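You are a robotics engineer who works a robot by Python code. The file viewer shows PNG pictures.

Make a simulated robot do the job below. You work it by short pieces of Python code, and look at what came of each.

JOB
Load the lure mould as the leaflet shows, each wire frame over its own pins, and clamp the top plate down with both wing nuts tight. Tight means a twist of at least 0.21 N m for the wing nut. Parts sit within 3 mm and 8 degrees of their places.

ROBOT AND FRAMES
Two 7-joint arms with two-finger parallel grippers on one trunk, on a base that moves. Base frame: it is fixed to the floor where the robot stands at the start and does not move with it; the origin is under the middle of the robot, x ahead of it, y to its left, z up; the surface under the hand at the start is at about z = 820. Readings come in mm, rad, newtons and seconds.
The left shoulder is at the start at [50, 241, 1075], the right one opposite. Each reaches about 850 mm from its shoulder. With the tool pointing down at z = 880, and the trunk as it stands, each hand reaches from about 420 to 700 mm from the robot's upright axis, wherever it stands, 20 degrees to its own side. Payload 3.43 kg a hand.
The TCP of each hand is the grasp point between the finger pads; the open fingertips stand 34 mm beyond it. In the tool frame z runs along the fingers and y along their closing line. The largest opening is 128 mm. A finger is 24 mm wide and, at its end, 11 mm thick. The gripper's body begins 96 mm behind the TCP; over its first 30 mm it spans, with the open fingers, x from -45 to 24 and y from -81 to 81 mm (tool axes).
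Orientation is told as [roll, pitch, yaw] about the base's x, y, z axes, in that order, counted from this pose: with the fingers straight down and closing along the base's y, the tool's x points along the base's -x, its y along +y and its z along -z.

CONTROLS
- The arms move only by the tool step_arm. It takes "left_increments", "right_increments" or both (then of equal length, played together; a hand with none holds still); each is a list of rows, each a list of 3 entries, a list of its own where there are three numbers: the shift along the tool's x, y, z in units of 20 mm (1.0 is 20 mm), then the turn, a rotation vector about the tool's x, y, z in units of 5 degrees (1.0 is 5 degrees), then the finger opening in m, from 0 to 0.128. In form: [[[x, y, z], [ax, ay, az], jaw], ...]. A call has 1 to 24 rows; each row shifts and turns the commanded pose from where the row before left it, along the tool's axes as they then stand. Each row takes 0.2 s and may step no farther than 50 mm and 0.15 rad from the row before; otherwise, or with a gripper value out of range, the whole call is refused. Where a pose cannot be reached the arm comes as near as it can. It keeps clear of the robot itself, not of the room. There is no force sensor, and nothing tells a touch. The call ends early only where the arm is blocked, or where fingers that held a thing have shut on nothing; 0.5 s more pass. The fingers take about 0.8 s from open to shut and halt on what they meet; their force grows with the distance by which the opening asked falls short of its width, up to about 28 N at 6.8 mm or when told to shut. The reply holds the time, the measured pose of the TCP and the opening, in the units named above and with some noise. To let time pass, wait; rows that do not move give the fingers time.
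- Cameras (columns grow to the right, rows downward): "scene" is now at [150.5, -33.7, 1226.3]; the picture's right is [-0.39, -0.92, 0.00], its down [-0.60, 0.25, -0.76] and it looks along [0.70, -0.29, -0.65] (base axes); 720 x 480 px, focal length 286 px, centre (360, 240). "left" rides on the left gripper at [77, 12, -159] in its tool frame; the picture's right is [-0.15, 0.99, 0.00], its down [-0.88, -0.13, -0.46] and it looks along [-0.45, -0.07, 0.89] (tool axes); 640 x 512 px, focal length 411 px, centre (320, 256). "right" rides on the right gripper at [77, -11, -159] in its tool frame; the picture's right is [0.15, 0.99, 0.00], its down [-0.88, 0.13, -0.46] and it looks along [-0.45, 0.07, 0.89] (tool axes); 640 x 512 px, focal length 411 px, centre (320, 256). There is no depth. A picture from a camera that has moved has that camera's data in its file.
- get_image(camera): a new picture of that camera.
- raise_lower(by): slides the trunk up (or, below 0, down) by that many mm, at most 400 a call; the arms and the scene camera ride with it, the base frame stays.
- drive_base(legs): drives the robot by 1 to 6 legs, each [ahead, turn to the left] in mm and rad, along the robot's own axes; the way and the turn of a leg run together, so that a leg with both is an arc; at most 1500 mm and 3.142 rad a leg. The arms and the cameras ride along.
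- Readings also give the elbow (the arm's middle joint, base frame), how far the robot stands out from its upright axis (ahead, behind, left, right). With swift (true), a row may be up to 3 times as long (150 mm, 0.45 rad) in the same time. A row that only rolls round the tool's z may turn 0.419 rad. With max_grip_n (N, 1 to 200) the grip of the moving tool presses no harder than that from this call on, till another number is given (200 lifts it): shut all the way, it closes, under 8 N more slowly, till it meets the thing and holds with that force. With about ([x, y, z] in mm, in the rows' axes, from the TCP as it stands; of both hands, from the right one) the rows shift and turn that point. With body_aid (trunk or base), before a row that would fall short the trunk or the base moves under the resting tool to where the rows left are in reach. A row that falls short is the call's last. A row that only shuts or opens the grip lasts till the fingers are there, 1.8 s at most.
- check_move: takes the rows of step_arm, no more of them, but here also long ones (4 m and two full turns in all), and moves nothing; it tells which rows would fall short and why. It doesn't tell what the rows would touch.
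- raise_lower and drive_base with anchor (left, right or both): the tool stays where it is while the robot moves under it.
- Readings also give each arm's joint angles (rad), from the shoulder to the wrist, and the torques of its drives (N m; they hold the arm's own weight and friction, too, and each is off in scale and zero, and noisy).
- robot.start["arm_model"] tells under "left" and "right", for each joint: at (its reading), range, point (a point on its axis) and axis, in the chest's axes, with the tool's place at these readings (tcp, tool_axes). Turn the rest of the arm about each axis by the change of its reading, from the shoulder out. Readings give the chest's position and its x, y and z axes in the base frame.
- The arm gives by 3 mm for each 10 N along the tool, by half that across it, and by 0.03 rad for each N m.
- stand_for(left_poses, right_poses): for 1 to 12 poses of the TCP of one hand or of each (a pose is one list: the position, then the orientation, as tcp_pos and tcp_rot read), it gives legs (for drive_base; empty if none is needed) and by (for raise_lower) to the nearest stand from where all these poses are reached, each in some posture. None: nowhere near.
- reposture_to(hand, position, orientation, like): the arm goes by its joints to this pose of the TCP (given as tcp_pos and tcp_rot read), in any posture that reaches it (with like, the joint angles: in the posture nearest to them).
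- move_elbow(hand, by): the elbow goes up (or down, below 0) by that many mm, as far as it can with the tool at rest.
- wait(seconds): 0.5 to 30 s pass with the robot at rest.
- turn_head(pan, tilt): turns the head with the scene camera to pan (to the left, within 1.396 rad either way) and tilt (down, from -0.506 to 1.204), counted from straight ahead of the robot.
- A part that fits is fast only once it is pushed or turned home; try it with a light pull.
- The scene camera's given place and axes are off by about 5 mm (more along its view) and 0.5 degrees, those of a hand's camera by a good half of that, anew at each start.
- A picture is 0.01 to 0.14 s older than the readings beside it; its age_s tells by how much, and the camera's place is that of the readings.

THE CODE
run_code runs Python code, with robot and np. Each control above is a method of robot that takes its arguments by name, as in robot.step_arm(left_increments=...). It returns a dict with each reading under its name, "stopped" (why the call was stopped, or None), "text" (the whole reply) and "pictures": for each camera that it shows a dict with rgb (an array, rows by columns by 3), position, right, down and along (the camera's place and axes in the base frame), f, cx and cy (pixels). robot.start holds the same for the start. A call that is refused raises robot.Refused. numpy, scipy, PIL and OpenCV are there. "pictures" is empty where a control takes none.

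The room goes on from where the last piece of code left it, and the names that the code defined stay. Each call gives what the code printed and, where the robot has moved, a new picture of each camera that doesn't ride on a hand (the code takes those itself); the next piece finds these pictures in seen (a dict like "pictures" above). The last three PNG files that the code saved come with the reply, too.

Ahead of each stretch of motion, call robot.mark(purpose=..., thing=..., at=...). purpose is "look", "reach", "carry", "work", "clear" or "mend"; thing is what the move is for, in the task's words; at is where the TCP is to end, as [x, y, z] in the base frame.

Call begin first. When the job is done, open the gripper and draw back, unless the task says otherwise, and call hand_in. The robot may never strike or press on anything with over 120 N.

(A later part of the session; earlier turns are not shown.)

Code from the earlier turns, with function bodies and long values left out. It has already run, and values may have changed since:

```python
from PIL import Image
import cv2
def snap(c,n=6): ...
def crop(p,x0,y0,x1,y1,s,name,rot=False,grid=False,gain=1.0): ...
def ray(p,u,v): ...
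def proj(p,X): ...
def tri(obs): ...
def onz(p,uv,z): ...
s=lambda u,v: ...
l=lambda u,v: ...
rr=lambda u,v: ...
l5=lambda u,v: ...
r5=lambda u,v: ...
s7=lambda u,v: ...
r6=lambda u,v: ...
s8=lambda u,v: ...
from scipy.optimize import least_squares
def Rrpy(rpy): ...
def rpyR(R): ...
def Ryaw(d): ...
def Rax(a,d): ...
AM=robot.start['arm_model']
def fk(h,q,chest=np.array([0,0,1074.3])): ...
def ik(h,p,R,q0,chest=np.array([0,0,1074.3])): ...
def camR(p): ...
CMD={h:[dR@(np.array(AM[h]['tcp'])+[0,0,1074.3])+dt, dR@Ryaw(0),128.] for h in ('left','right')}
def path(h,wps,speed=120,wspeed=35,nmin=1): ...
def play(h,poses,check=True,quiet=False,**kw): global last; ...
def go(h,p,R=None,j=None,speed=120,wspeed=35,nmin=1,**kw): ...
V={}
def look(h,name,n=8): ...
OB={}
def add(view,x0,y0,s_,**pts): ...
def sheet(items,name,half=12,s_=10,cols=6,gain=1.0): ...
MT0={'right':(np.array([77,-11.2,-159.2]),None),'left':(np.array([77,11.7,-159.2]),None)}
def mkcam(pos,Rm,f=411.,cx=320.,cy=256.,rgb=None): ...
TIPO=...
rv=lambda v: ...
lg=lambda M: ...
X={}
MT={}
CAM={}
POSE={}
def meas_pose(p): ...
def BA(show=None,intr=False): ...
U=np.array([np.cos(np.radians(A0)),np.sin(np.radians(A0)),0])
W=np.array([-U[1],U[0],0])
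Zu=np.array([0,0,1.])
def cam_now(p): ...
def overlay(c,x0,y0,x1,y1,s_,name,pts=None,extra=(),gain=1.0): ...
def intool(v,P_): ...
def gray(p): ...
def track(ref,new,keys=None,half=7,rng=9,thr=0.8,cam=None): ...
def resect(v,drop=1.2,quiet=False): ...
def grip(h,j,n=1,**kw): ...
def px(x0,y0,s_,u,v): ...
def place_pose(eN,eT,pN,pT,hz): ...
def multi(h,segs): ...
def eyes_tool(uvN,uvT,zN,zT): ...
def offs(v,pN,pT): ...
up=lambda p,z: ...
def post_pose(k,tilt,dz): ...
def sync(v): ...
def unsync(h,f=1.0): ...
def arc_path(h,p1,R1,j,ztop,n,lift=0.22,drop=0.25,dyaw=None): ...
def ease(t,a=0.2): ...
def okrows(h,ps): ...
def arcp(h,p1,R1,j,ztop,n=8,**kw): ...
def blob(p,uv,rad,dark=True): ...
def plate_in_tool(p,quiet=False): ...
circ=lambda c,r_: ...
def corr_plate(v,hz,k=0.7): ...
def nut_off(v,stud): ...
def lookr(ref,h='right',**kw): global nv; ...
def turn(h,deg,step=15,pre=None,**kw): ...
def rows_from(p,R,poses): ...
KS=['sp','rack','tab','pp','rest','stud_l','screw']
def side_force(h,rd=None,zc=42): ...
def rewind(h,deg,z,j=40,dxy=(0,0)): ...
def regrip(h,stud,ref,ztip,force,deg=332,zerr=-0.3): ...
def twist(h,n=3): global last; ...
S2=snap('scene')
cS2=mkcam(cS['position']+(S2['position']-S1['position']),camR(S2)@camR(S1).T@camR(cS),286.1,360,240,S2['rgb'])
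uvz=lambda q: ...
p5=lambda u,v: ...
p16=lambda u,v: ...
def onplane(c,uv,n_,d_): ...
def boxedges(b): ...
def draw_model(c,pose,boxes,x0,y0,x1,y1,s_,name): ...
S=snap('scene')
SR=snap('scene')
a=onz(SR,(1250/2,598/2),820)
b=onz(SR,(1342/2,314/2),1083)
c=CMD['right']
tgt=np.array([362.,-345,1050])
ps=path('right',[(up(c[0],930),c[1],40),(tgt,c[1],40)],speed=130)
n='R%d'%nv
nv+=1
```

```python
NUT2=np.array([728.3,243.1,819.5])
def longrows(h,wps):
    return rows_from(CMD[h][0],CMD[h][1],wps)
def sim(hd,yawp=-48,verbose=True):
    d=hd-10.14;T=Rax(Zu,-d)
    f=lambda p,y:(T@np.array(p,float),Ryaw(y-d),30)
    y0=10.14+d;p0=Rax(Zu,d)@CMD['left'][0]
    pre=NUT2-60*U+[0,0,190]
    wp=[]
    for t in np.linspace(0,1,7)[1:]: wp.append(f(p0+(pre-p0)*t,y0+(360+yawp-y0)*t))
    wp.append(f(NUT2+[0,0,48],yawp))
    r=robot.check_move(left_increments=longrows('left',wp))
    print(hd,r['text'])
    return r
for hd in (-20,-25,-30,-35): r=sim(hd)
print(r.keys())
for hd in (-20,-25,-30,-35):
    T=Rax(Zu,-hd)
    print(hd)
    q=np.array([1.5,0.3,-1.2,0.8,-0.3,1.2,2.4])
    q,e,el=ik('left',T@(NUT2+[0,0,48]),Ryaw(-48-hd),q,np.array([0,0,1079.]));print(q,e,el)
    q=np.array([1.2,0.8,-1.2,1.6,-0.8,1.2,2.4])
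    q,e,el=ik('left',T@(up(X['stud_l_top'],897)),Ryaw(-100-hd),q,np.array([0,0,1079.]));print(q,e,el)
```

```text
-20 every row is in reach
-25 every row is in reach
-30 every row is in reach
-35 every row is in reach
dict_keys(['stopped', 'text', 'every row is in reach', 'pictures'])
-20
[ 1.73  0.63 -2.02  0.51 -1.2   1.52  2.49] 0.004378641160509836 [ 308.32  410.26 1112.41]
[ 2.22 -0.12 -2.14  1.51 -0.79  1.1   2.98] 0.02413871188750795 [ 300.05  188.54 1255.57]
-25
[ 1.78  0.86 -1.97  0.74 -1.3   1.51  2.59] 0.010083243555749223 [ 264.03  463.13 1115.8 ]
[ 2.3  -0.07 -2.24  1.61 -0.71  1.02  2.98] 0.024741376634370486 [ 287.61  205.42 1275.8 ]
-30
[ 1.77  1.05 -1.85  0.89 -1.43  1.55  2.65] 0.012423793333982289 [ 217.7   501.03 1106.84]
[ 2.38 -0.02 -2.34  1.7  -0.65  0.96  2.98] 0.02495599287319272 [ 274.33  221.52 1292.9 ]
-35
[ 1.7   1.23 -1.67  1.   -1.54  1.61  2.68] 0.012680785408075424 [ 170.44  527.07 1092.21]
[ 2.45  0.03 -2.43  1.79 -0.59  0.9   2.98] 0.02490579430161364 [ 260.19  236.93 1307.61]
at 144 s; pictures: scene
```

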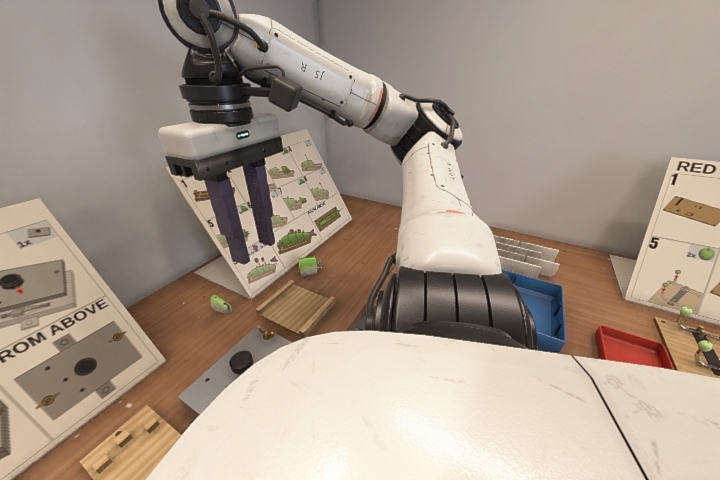

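```python
def sim2(hd,yawp=-48,ys=-112,tw=300):
    d=hd-10.14;T=Rax(Zu,-d)
    f=lambda p,y:(T@np.array(p,float),Ryaw(y-d),30)
    y0=10.14+d;p0=Rax(Zu,d)@CMD['left'][0]
    pre=NUT2-60*U+[0,0,190];st=X['stud_l_top']
    wp=[]
    for t in np.linspace(0,1,5)[1:]: wp.append(f(p0+(pre-p0)*t,y0+(360+yawp-y0)*t))
    wp+=[f(NUT2+[0,0,48],yawp),f(NUT2-20*U+[0,0,160],yawp),f(NUT2-230*U+[0,0,160],yawp-10),f(up(st,980),ys),f(up(st,897),ys)]
    for t in (1/3,2/3,1): wp.append(f(up(st,897),ys-tw*t))
    r=robot.check_move(left_increments=longrows('left',wp))
    print(hd,ys,r['text'])
for ys in (-80,-90,-100,-112): sim2(-26,ys=ys)
```

```text
-26 -80 left hand would fall short: row 8, 9, 10 (row 8: joint 1, 3, 7 at its end (1 is at the shoulder); short by 476.0 mm and 0.367 rad; another posture of the arm reaches the last pose; with body_aid the robot looks for a place from which the rows are in reach)
-26 -90 left hand would fall short: row 8, 9 (row 8: joint 1, 3, 7 at its end (1 is at the shoulder); short by 468.0 mm and 0.506 rad; another posture of the arm reaches the last pose; with body_aid the robot looks for a place from which the rows are in reach)
-26 -100 left hand would fall short: row 8 (row 8: joint 1, 3, 7 at its end (1 is at the shoulder); short by 459.0 mm and 0.646 rad; another posture of the arm reaches the last pose; with body_aid the robot looks for a place from which the rows are in reach)
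-26 -112 left hand would fall short: row 8 (row 8: joint 3, 7 at its end (1 is at the shoulder); short by 435.0 mm and 0.803 rad; another posture of the arm reaches the last pose; with body_aid the robot looks for a place from which the rows are in reach)
at 144 s; pictures: scene
```

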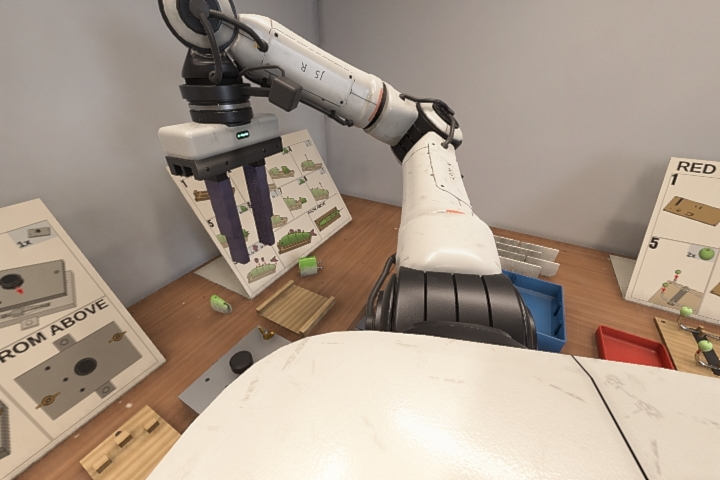

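```python
def sim2(hd,yawp=-48,ym=-100,ys=-130,tw=260):
    d=hd-10.14;T=Rax(Zu,-d)
    f=lambda p,y:(T@np.array(p,float),Ryaw(y-d),30)
    y0=10.14+d;p0=Rax(Zu,d)@CMD['left'][0]
    pre=NUT2-60*U+[0,0,190];st=X['stud_l_top']
    wp=[]
    for t in np.linspace(0,1,5)[1:]: wp.append(f(p0+(pre-p0)*t,y0+(360+yawp-10-y0)*t))
    wp+=[f(NUT2+[0,0,48],yawp),f(NUT2-20*U+[0,0,160],yawp-10),f(NUT2-230*U+[0,0,160],ym),f(up(st,980),ys),f(up(st,897),ys)]
    for t in (1/3,2/3,1): wp.append(f(up(st,897),ys-tw*t))
    r=robot.check_move(left_increments=longrows('left',wp))
    print(hd,ys,r['text'])
for ys in (-110,-120,-130,-140): sim2(-26,ys=ys)
```

```text
-26 -110 every row is in reach
-26 -120 every row is in reach
-26 -130 every row is in reach
-26 -140 every row is in reach
at 144 s; pictures: scene
```

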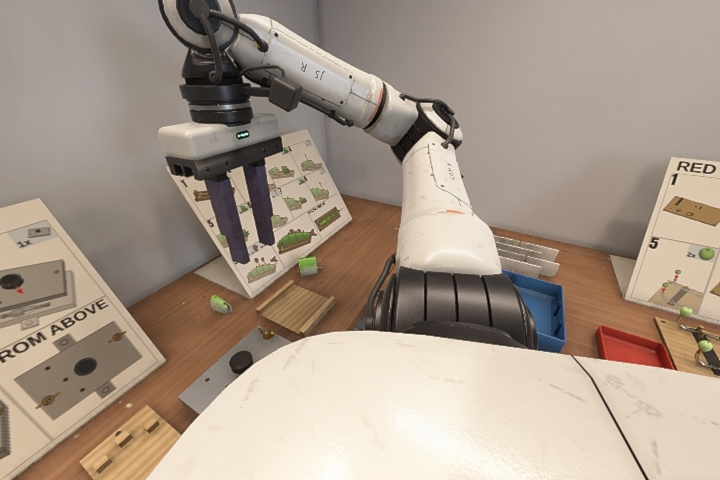

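```python
Sa=snap('scene',1)
pe=Rax(Zu,-36.1)@CMD['left'][0]
robot.mark(purpose='reach',thing='second wing nut',at=[float(v) for v in pe])
last=robot.drive_base(legs=[[0,-0.63]]);print(last['text'])
Sb=snap('scene',1)
dR=camR(Sb)@camR(Sa).T;ang=np.degrees(lg(dR));print(ang);dR=Rax(Zu,ang[2]);dt=Sb['position']-dR@Sa['position'];dt[2]=0;print(dt)
for h in CMD:
    CMD[h][0]=dR@CMD[h][0]+dt;CMD[h][1]=dR@CMD[h][1]
    print(h,CMD[h][0],np.array(last[h+'_tcp_pos'])-CMD[h][0],np.degrees(lg(Rrpy(last[h+'_tcp_rot'])@CMD[h][1].T)))
last=robot.turn_head(pan=0.36,tilt=0.7)
S4=snap('scene',8);look('left','L3')
crop(S4,0,0,720,480,2,'s.png');crop(V['L3'],0,0,640,512,2,'a.png')
```

```text
clock: 146.2
left_tcp_pos: [316.8, -193.8, 1158.2]
left_tcp_rot: [0.0, 0.001, -0.456]
left_opening: 127.8
left_joint angles: [2.365, 0.04, -1.602, 1.201, -0.813, 1.836, -1.887]
left_joint torques: [11.05, 5.09, 3.99, -3.22, 0.0, 0.04, -0.04]
left_elbow: [344.3, 93.5, 1296.4]
right_tcp_pos: [88.5, -491.4, 1049.8]
right_tcp_rot: [-0.001, -0.001, -0.741]
right_opening: 40.7
right_joint angles: [-0.042, 1.763, 0.651, 2.016, -1.098, 2.011, -2.238]
right_joint torques: [5.92, 9.37, 4.7, -2.32, 0.06, -0.03, 0.04]
right_elbow: [-179.4, -518.1, 1151.6]
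trunk travel left (down, up): [-250.0, 151.0]
robot x, y, heading: [2.1, 0.4, -0.455]
stands out: [416.0, 280.0, 297.0, 610.0]
chest position: [0.2, -0.5, 1079.7]
chest axes: [[0.8965, -0.443, 0.0], [0.443, 0.8965, 0.0001], [0.0, 0.0, 1.0]]
head pan, tilt: [-1.388, 0.552]
[  0.     0.01 -36.4 ]
[ 0.06 -0.08  0.  ]
left [ 317.79 -194.35 1156.39] [-0.99  0.55  1.81] [0.02 0.05 0.19]
right [  86.67 -492.59 1050.  ] [ 1.83  1.19 -0.2 ] [-0.08 -0.   -0.05]
at 148 s; pictures: scene, s.png, a.png
```

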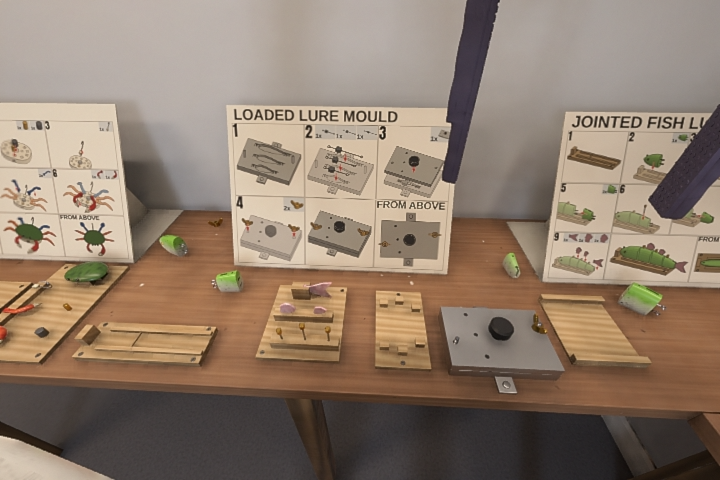

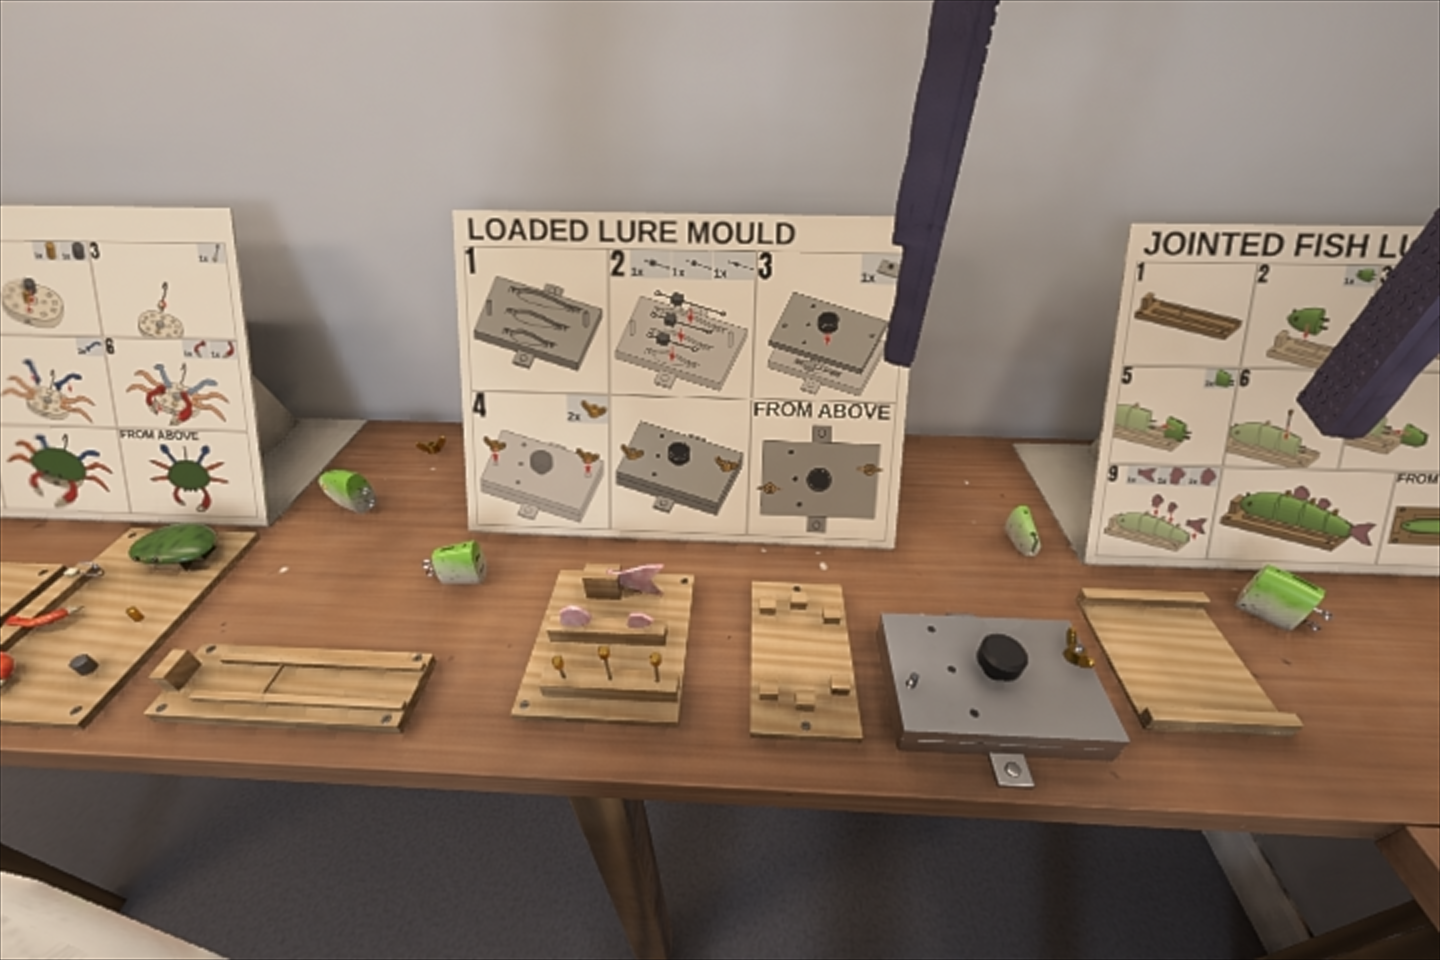

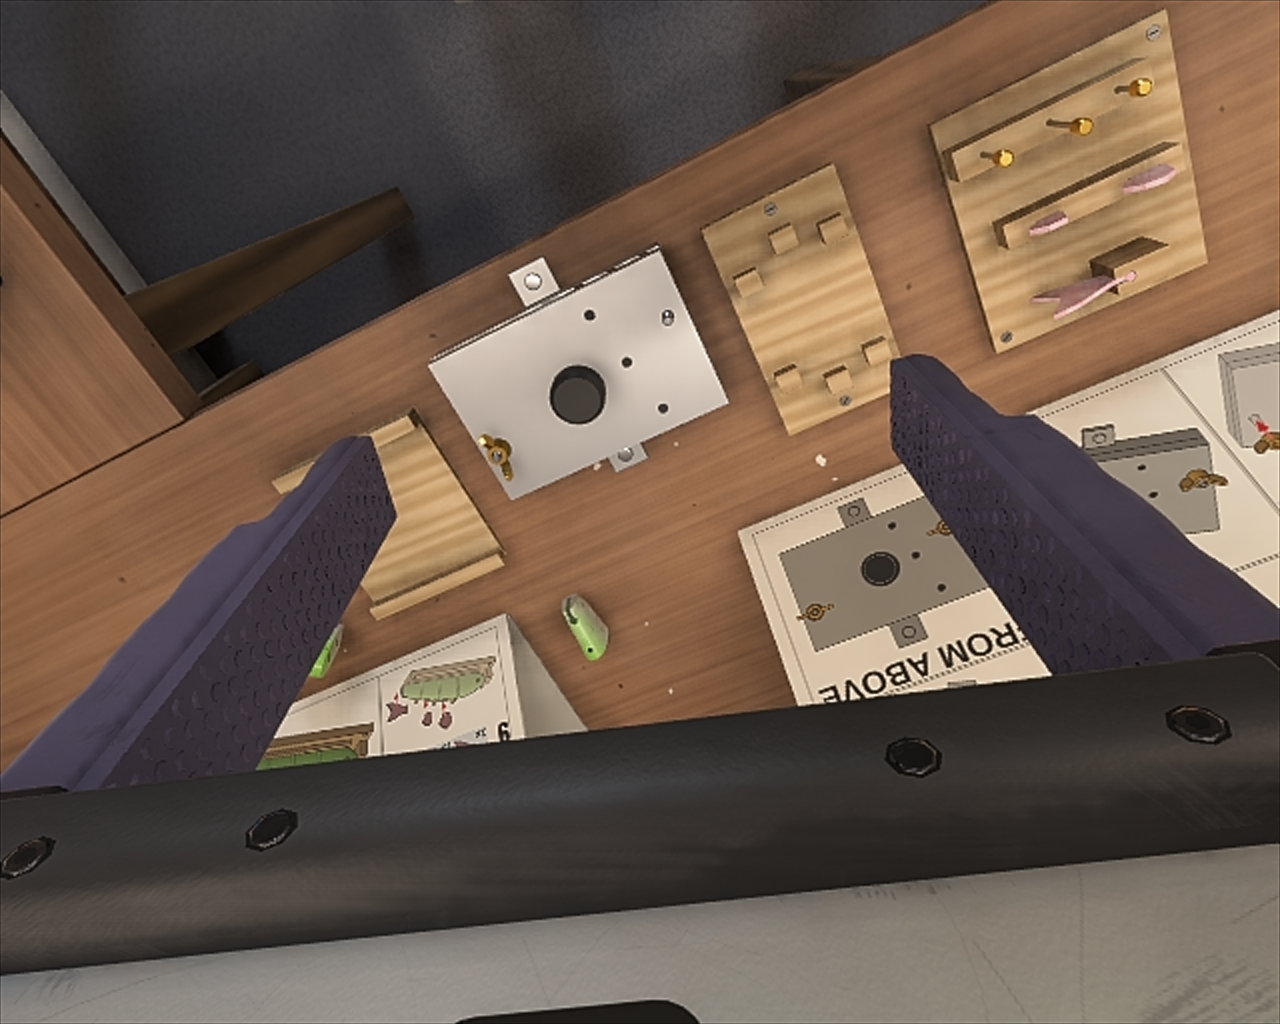

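```python
for rf in ['R7','R25','R41','R44']: track(rf,'R72',keys=KS)
resect('R72')
for v in ('L2','L3'):
    for rf in ['R7','R25','R41','R72']: o=track(rf,v,keys=KS,half=6,rng=7)
    print(v,[k for (w,k) in OB if w==v])
print([t for t in TIPO if t[0]=='left'],[t for t in TIPO if t[0]=='right'])
XL={}   # free points seen by left cam only
def calL(views,show=True,tipp=None):
    free=sorted({k for (v,k) in OB if v in views and k in XL})
    idx={v:[k for (w,k) in OB if w==v and (k in XL or (k in X and any(k.startswith(t) for t in KS)))] for v in views}
    base={v:meas_pose(V[v]) for v in views};n=len(views)
    def unp(x):
        mt=(MT0['left'][0]+x[:3],rv(x[3:6]/200)@MT0['left'][1]);cams={};poses={}
        for i,v in enumerate(views):
            d=x[9+6*i:15+6*i];p=base[v][0]+d[:3];R=rv(d[3:]/200)@base[v][1];poses[v]=(p,R);cams[v]=mkcam(p+R@mt[0],R@mt[1],rgb=V[v]['rgb'])
        P_=dict(X);P_.update(dict(zip(free,x[9+6*n:].reshape(-1,3))))
        return mt,cams,poses,P_
    def f(x):
        mt,cams,poses,P_=unp(x);res=[]
        for v in views:
            if idx[v]: res.append(((proj(cams[v],np.array([P_[k] for k in idx[v]]))-np.array([OB[(v,k)] for k in idx[v]]))/.3).ravel())
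        for h,o,sx,sy,q in TIPO:
            if h=='left': res.append((proj(mkcam(*mt),[sx*(11.2+x[6]),sy*(o/2+x[7]),34+x[8]])-q)/.35)
        res.append(x[:6]/[3,3,3,1.1,1.1,1.1]);res.append((x[6:9]-TP)/[.15,.1,.25])
        for i in range(n): res.append(x[9+6*i:15+6*i]/[.4,.4,.4,.28,.28,.28])
        for k in free:
            res.append((P_[k]-XL[k])/50)
            if k.startswith('sp'): res.append([(P_[k][2]-ZSP)/.25])
        return np.concatenate(res)
    s_=least_squares(f,np.r_[np.zeros(6),TP,np.zeros(6*n),np.array([XL[k] for k in free]).ravel()],loss='soft_l1',f_scale=2.5)
    mt,cams,poses,P_=unp(s_.x);MT['left']=mt;CAM.update(cams);POSE.update(poses)
    sd=np.sqrt(np.diag(np.linalg.inv(s_.jac.T@s_.jac)))
    print('cost',2*s_.cost,len(s_.fun)-len(s_.x),'mount',s_.x[:9],'sd',sd[:9])
    for i,k in enumerate(free): XL[k]=X[k]=P_[k];print(k,P_[k],uvz(P_[k]),sd[9+6*n+3*i:12+6*n+3*i])
    for i,v in enumerate(views):
        if not idx[v]: continue
        e=proj(cams[v],np.array([P_[k] for k in idx[v]]))-np.array([OB[(v,k)] for k in idx[v]]);w=np.argmax(np.abs(e).max(1))
        print(v,len(e),'d',s_.x[9+6*i:15+6*i],'rms %.2f'%np.sqrt((e**2).mean()),idx[v][w],e[w],'vs cmd',poses[v][0]-V[v]['cmd'][0],np.degrees(lg(poses[v][1]@V[v]['cmd'][1].T)))
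# finger parameters as the right camera has them
s_=least_squares(lambda x:np.concatenate([(proj(mkcam(*MT['right']),[sx*(11.2+x[0]),sy*(o/2+x[1]),34+x[2]])-q) for h,o,sx,sy,q in TIPO if h=='right']),np.zeros(3));TP=s_.x;print(TP,s_.fun)
ZSP=np.mean([X[k][2] for k in X if k.startswith('sp')]);print(ZSP)
calL(['L2','L3'])
overlay(CAM['L3'],180,60,480,300,4,'a.png',pts=[k for k in X if any(k.startswith(t) for t in KS)])
```

```text
R72 21 rms 0.38 pose [ 362.32 -343.56 1050.1 ] [-0.1   0.09 -6.12] vs meas [-0.36  0.73 -0.71] vs cmd [0.32 1.44 0.1 ] [-0.09  0.1  -0.12]
L2 ['sp2', 'sp4', 'sp5', 'rack_nr', 'rack_fr', 'sp8', 'sp9', 'rack_nl', 'pp_g1', 'pp_g2', 'pp_g3', 'pp_nr', 'pp_nl']
L3 ['sp2', 'sp4', 'sp5', 'rack_nr', 'rack_fr', 'sp8', 'sp9', 'sp11', 'rack_nl', 'sp10', 'pp_g1', 'pp_g3', 'pp_nr', 'pp_nl', 'pp_g2', 'sp3', 'sp13', 'pp_fl', 'rest1', 'sp14']
[('left', 127.8, 1, -1, (185.8, 218)), ('left', 127.8, -1, -1, (198.7, 258)), ('left', 127.8, 1, 1, (445.3, 179.9)), ('left', 127.8, -1, 1, (445.8, 223.3))] [('right', 127.9, 1, -1, (186.6, 184)), ('right', 127.9, -1, -1, (187, 226.3)), ('right', 127.9, 1, 1, (441.3, 221.5)), ('right', 127.9, -1, 1, (429.1, 260.8)), ('right', 30, 1, -1, (285.3, 198)), ('right', 30, 1, 1, (347.3, 207.4))]
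[ 0.32  0.74 -0.09] [ 0.1  -0.27 -0.63  0.12 -0.18 -0.16 -0.18 -0.21  0.18  0.33  0.06  0.08]
819.2029473063728
cost 201.90156486931755 74 mount [ 0.76  1.76  0.31 -0.65 -0.08  0.69  0.26  0.76 -0.11] sd [0.32 0.33 0.37 0.27 0.28 0.19 0.08 0.09 0.23]
L2 13 d [-0.43  0.29  0.17  0.02  0.25  0.12] rms 0.21 pp_nr [-0.67  0.18] vs cmd [-0.06  0.27  0.49] [0.01 0.06 0.11]
L3 20 d [ 0.03 -0.72 -0.1  -0.31 -0.12  0.17] rms 1.32 sp13 [ 7.21 -3.96] vs cmd [-0.78  0.52  0.36] [-0.03 -0.08  0.07]
at 148 s; pictures: a.png
```

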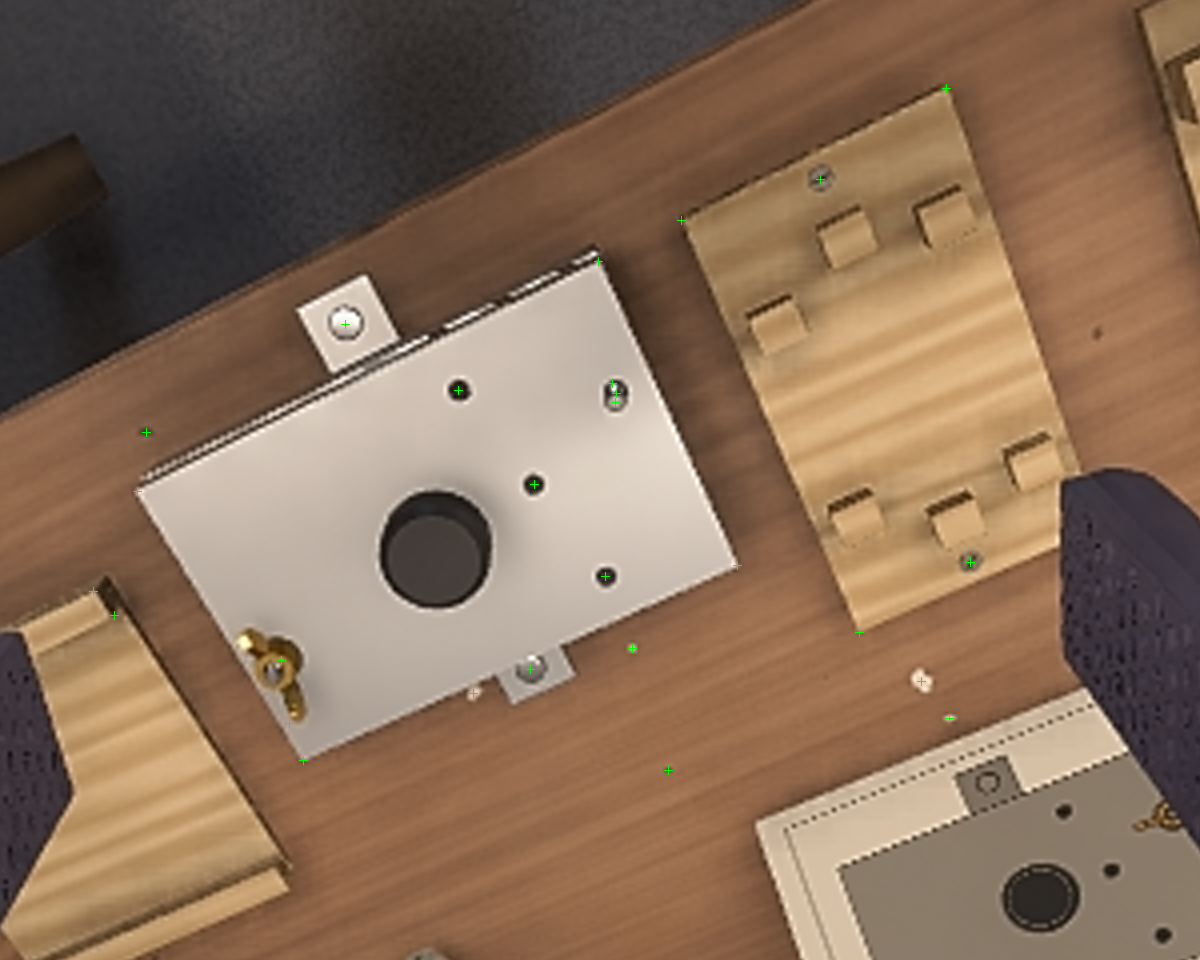

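```python
del OB[('L3','sp13')];calL(['L2','L3'])
uv3=lambda u,v,z:u*U+v*W+np.array([0,0,z])
def bez(P_,t):
    P_=[np.array(p,float) for p in P_]
    while len(P_)>1: P_=[a+(b-a)*t for a,b in zip(P_[:-1],P_[1:])]
    return P_[0]
def prof(n):
    w=np.ones(n);w[0]=w[-1]=.35;w[1]=w[-2]=.7;return np.cumsum(w)/w.sum()
p0=CMD['left'][0];y0=np.degrees(rpyR(CMD['left'][1]))[2]
pre=uv3(640,355,985);y1=360-54
ps=[(bez([p0,uv3(390,100,1130),uv3(470,345,1075),pre],t),Ryaw(y0+(y1-y0)*t),40) for t in prof(24)]
for p,R,j in ps[::3]: print(uvz(p))
rows=rows_from(*CMD['left'][:2],ps)
print(max(np.linalg.norm(r_[0])*20 for r_ in rows),max(np.linalg.norm(r_[1])*5 for r_ in rows))
t=robot.check_move(left_increments=rows)['text'];print(t)
if 'every row is in reach' in t:
    robot.mark(purpose='reach',thing='second wing nut',at=pre.tolist())
    play('left',ps,swift=True)
    print(last['left_elbow'],uvz(np.array(last['left_elbow'])))
    look('left','L4');CAM['L4']=cam_now(V['L4'])
    overlay(CAM['L4'],0,0,640,512,2,'a.png',pts=[],extra=[NUT2,uv3(739,355,819.5),uv3(739,400,819.5),uv3(739,300,819.5)])
```

```text
cost 37.824302138331866 72 mount [ 0.78  1.81  0.25 -0.61 -0.08  0.69  0.27  0.77 -0.13] sd [0.32 0.33 0.37 0.27 0.28 0.19 0.08 0.09 0.24]
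L2 13 d [-0.42  0.31  0.14  0.06  0.26  0.12] rms 0.21 pp_nr [-0.67  0.19] vs cmd [-0.05  0.28  0.46] [0.02 0.07 0.11]
L3 19 d [ 0.05 -0.64 -0.02 -0.36 -0.1   0.18] rms 0.20 pp_nr [-0.52  0.53] vs cmd [-0.76  0.6   0.44] [-0.04 -0.07  0.08]
[ 346.71 -130.16 1155.11]
[ 365.47  -42.03 1143.81]
[ 390.77   52.68 1128.15]
[ 421.57  140.54 1109.14]
[ 458.7   217.98 1086.67]
[ 502.98  281.42 1060.65]
[ 555.26  327.29 1030.99]
[616.37 352.01 997.59]
33.66889661265404 15.036805996889793
every row is in reach
t 153.5 cmd [688.09 249.31 985.  ] err [-0.69  0.99  0.8 ] [0.15 0.18 0.37] open 39.8 stop None 
  q [2.206, 0.96, -2.217, 0.977, -1.229, 1.682, 2.585] tq [13.12, -6.37, 4.23, -1.56, -0.13, -0.08, 0.03] chest [0.2, -0.4, 1079.6]
[402.5, 342.9, 1185.5] [ 343.2   402.24 1185.5 ]
at 154 s; pictures: scene, a.png
```

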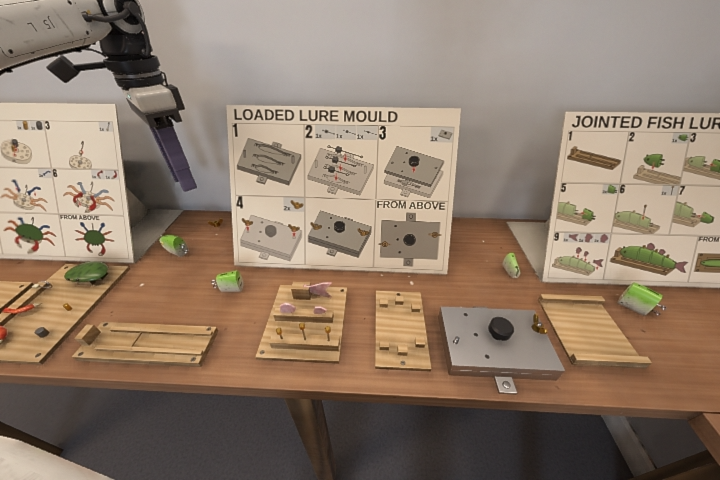

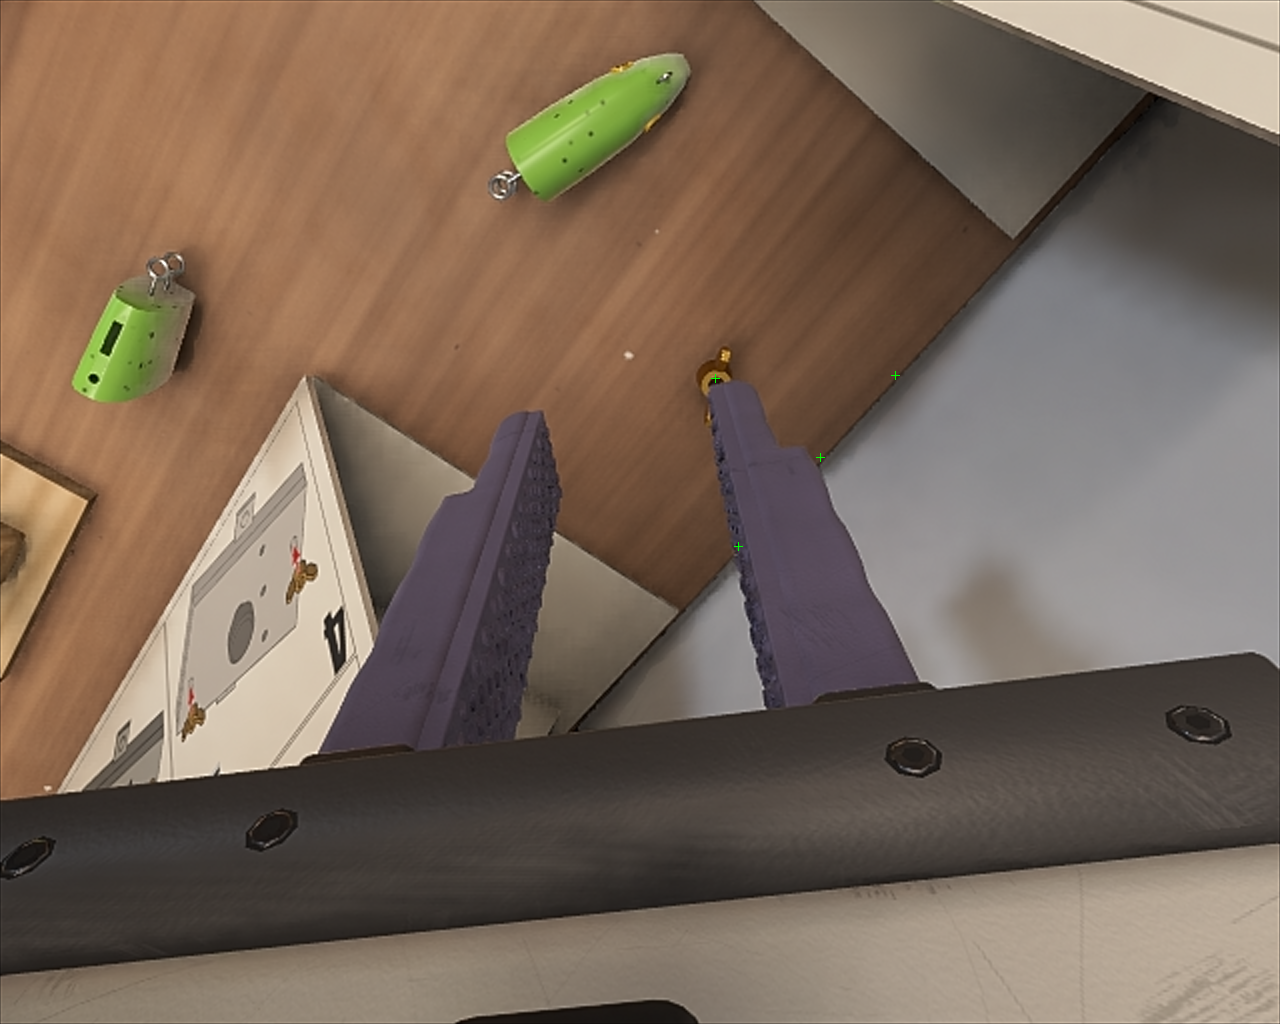

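```python
c=CAM['L4']
crop(c,320,155,400,235,12,'a.png',gain=1.4)
for uv in [(1013,238),(680,611),(900,378),(1150,108),(1020,245),(585,722)]:
    print(uv,uvz(onz(c,np.array(uv)/2,819.3)))
crop(c,440,0,640,160,6,'b.png',gain=1.6)
S5=snap('scene',8);crop(S5,20,0,280,260,4,'s.png')
```

```text
(1013, 238) [736.15 465.46 819.3 ]
(680, 611) [739.4  256.58 819.3 ]
(900, 378) [741.14 400.42 819.3 ]
(1150, 108) [741.26 524.64 819.3 ]
(1020, 245) [740.24 465.33 819.3 ]
(585, 722) [742.37 174.33 819.3 ]
at 154 s; pictures: a.png, b.png, s.png
```

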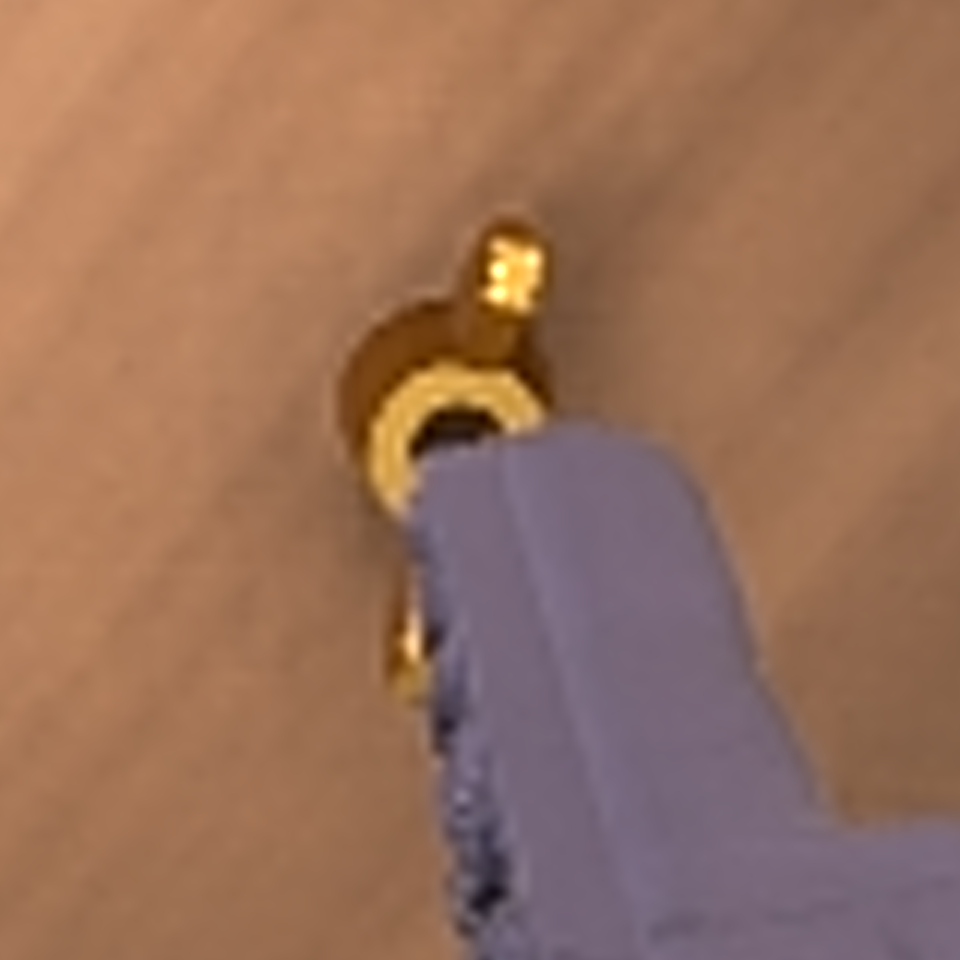

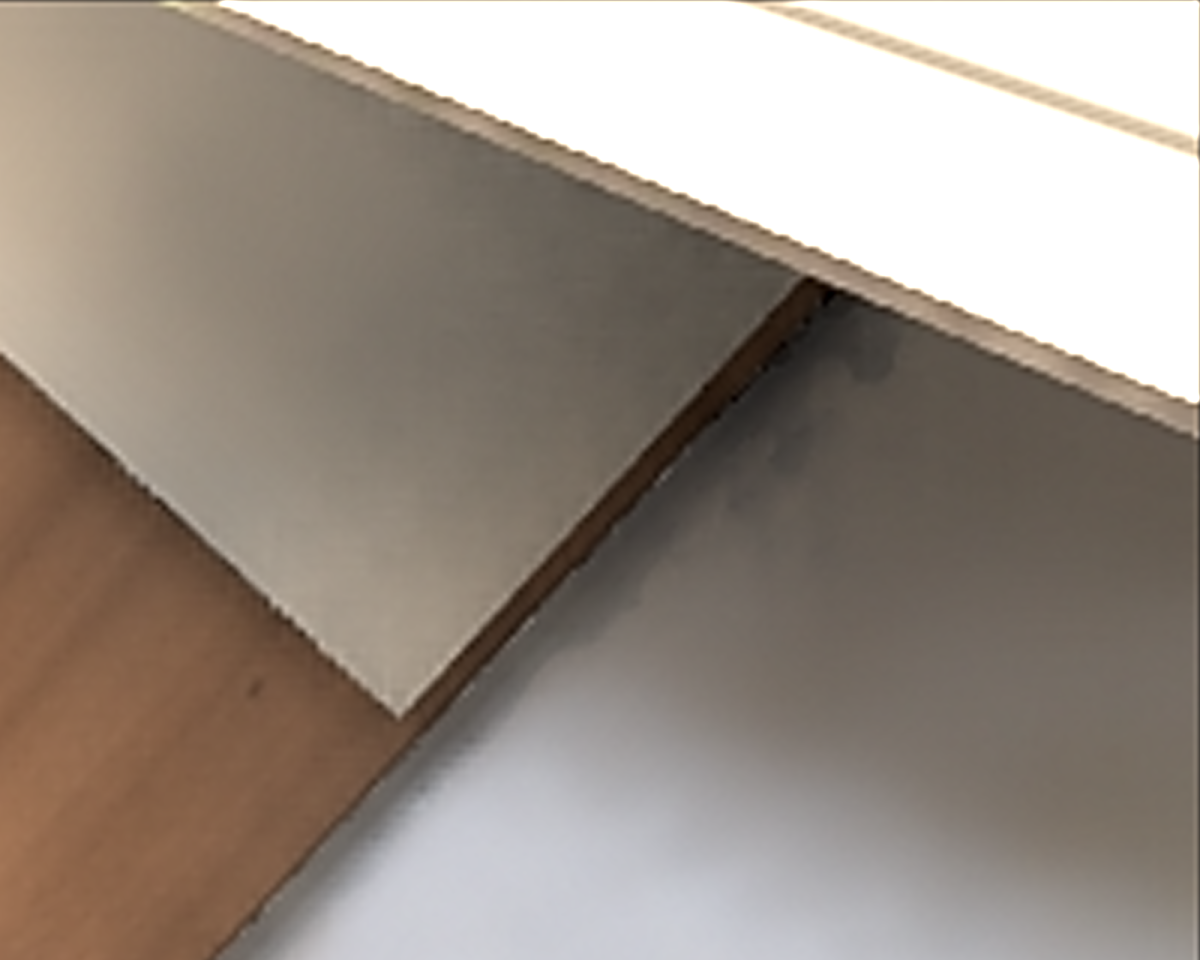

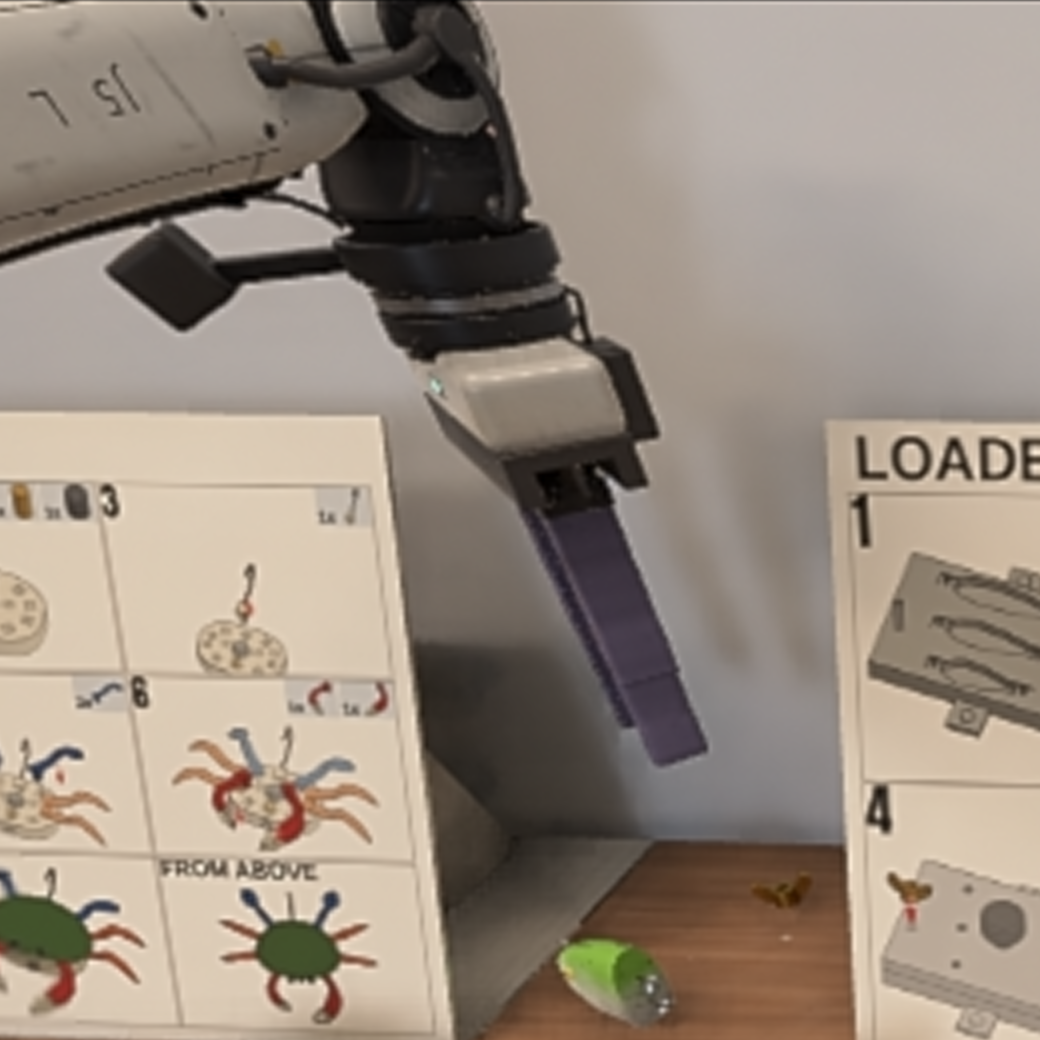

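```python
c=CAM['L4']
f_=lambda u,v,z:onz(c,px(320,155,12,u,v),819.4+z)
hub=f_(459,451,10);w1=f_(514,271,16.5);w2=f_(412,688,16.5)
print(hub,uvz(hub),w1,w2,(w1+w2)/2,np.linalg.norm(w1-w2),np.degrees(np.arctan2(*(w2-w1)[[1,0]])),np.degrees(np.arctan2(*(hub-w1)[[1,0]])))
print(S5['position'])
body=np.array([[sx,sy,z] for sx in (-24,24) for sy in (-60,60) for z in (-96,-135)]+[[-45,sy,z] for sy in (-20,20) for z in (-100,-135)],float)
box=np.array([[sx,sy,z] for sx in (-45,24) for sy in (-60,60) for z in (-96,-135)],float)
for yaw in (-45,-50,-55,-60,-65,-72):
    o=[]
    for lean in (0,3,6):
        R=Rax(W,-lean)@Ryaw(yaw);p=up(hub,819.4)-R@[0,0,47.9]
        o.append([((p+body@R.T)@U).max(),((p+box@R.T)@U).max()])
    print(yaw,np.array(o).ravel())
```

```text
[727.71 242.99 829.4 ] [680.12 355.02 829.4 ] [723.24 256.58 835.9 ] [731.64 228.92 835.9 ] [727.44 242.75 835.9 ] 28.911485999423682 -73.11252823602241 -71.79194948516513
[ 149.9  -39.9 1231.5]
-45 [734.75 751.76 727.14 744.13 719.4  736.32]
-50 [737.55 753.42 729.94 745.79 722.19 737.98]
-55 [739.91 754.53 732.3  746.89 724.54 739.08]
-60 [741.82 755.07 734.21 747.43 726.44 739.61]
-65 [743.26 755.03 735.64 747.4  727.87 739.58]
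-72 [744.47 754.03 736.85 746.4  729.07 738.59]
at 154 s; pictures: none, as the robot has not moved
```

```python
dS=(camR(S2).T@(cS2['position']-S2['position']),camR(S2).T@camR(cS2))
def cal_scene(S): return mkcam(S['position']+camR(S)@dS[0],camR(S)@dS[1],cS2['f'],360,240,S['rgb'])
cS5=cal_scene(S5)
print(proj(cS5,hub),proj(cS5,X['stud_l_top']))
vs,zs=np.meshgrid(np.arange(520,280,-1.),np.arange(1020,820,-1.))
def wallimg(c,u):
    P_=u*U+vs[...,None]*W+zs[...,None]*Zu;m=(proj(c,P_)-.5).astype(np.float32)
    return cv2.remap(c['rgb'].astype(np.float32),m[...,0],m[...,1],cv2.INTER_CUBIC)
rows_=[]
for c_ in (CAM['L4'],cS5):
    rows_.append(np.hstack([wallimg(c_,u) for u in (741,751,761)]))
im=np.vstack(rows_)
Image.fromarray(cv2.resize(np.clip((im-60)*2,0,255).astype(np.uint8),None,fx=2,fy=2)).save('a.png')
for u in range(735,781,4):
    a,b=wallimg(CAM['L4'],u),wallimg(cS5,u)
    m=(vs>315)&(vs<440)&(zs>850)&(zs<960)&(a.sum(2)>250)
    fa=(a[...,2]/(a[...,0]+1))[m];fb=(b[...,2]/(b[...,0]+1))[m]
    print(u,m.sum(),round(np.corrcoef(fa,fb)[0,1],3))
```

```text
[215.73 221.95] [457.25 337.59]
735 11155 0.278
739 11324 0.296
743 11411 0.338
747 11454 0.372
751 11462 0.374
755 11455 0.368
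759 11413 0.363
763 11355 0.356
767 11309 0.358
771 11268 0.366
775 11189 0.385
779 11135 0.392
at 154 s; pictures: a.png
```

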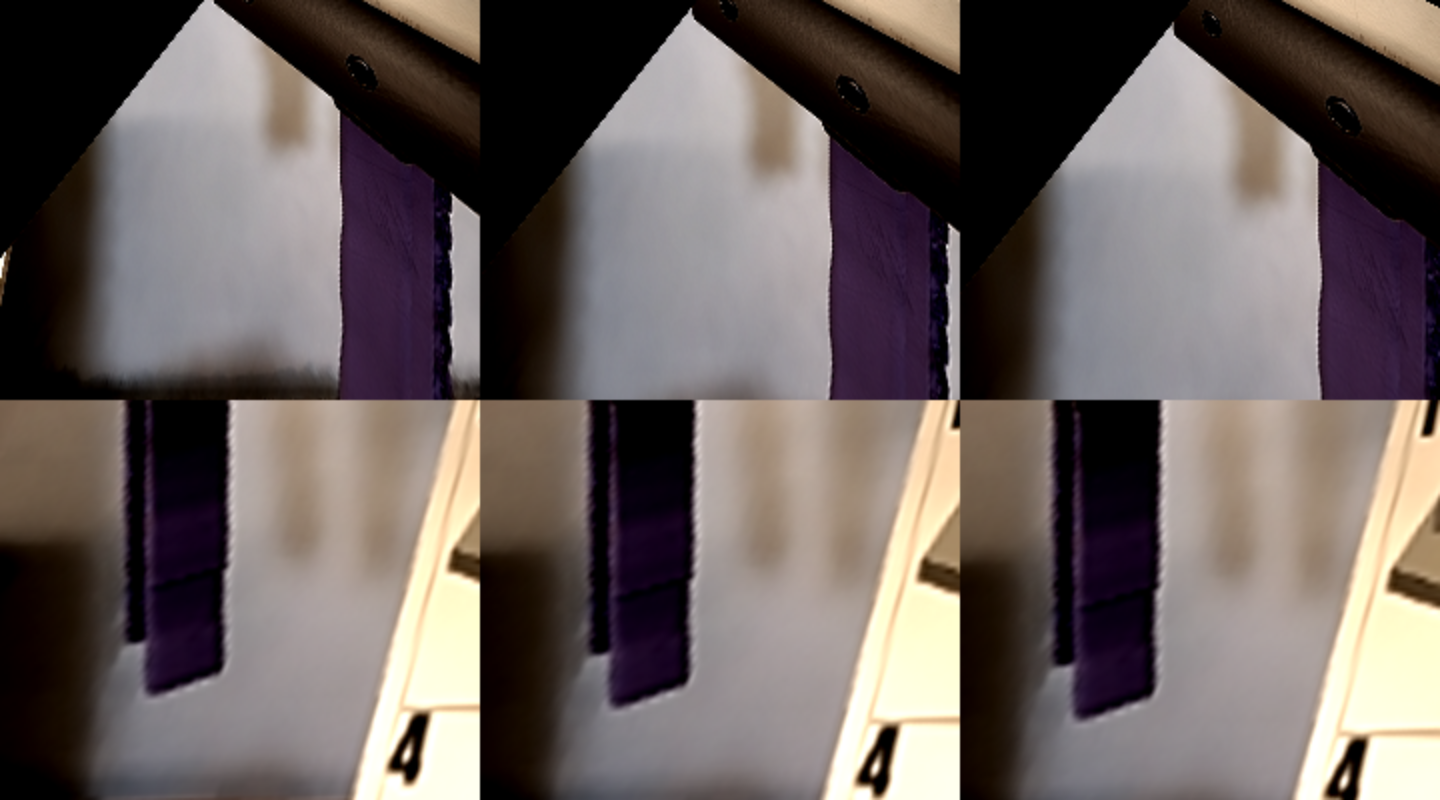

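```python
NUT2=up((hub+(w1+w2)/2)/2,819.4)
tgt=up(NUT2,882)
robot.mark(purpose='reach',thing='second wing nut',at=up(NUT2,867).tolist())
p0,R0,_=CMD['left'];R1=Ryaw(-52)
ps=[(bez([p0,up(tgt-6*U,940),tgt],t),rv(lg(R1@R0.T)*t)@R0,24) for t in prof(8)]
play('left',ps)
print(uvz(np.array(last['left_elbow'])))
look('left','L5');CAM['L5']=cam_now(V['L5'])
crop(CAM['L5'],0,0,640,512,2,'a.png')
overlay(CAM['L5'],270,160,370,260,10,'b.png',pts=[],extra=[hub,w1,w2],gain=1.3)
```

```text
t 155.5 cmd [727.58 242.87 882.  ] err [-1.28  1.33  1.9 ] [-0.04 -0.32 -0.08] open 23.8 stop None 
  q [1.894, 0.897, -2.131, 0.806, -1.22, 1.492, 2.532] tq [14.03, -3.02, 3.89, -1.23, -0.16, -0.1, 0.08] chest [0.2, -0.4, 1079.5]
[ 377.85  376.9  1133.7 ]
at 156 s; pictures: scene, a.png, b.png
```

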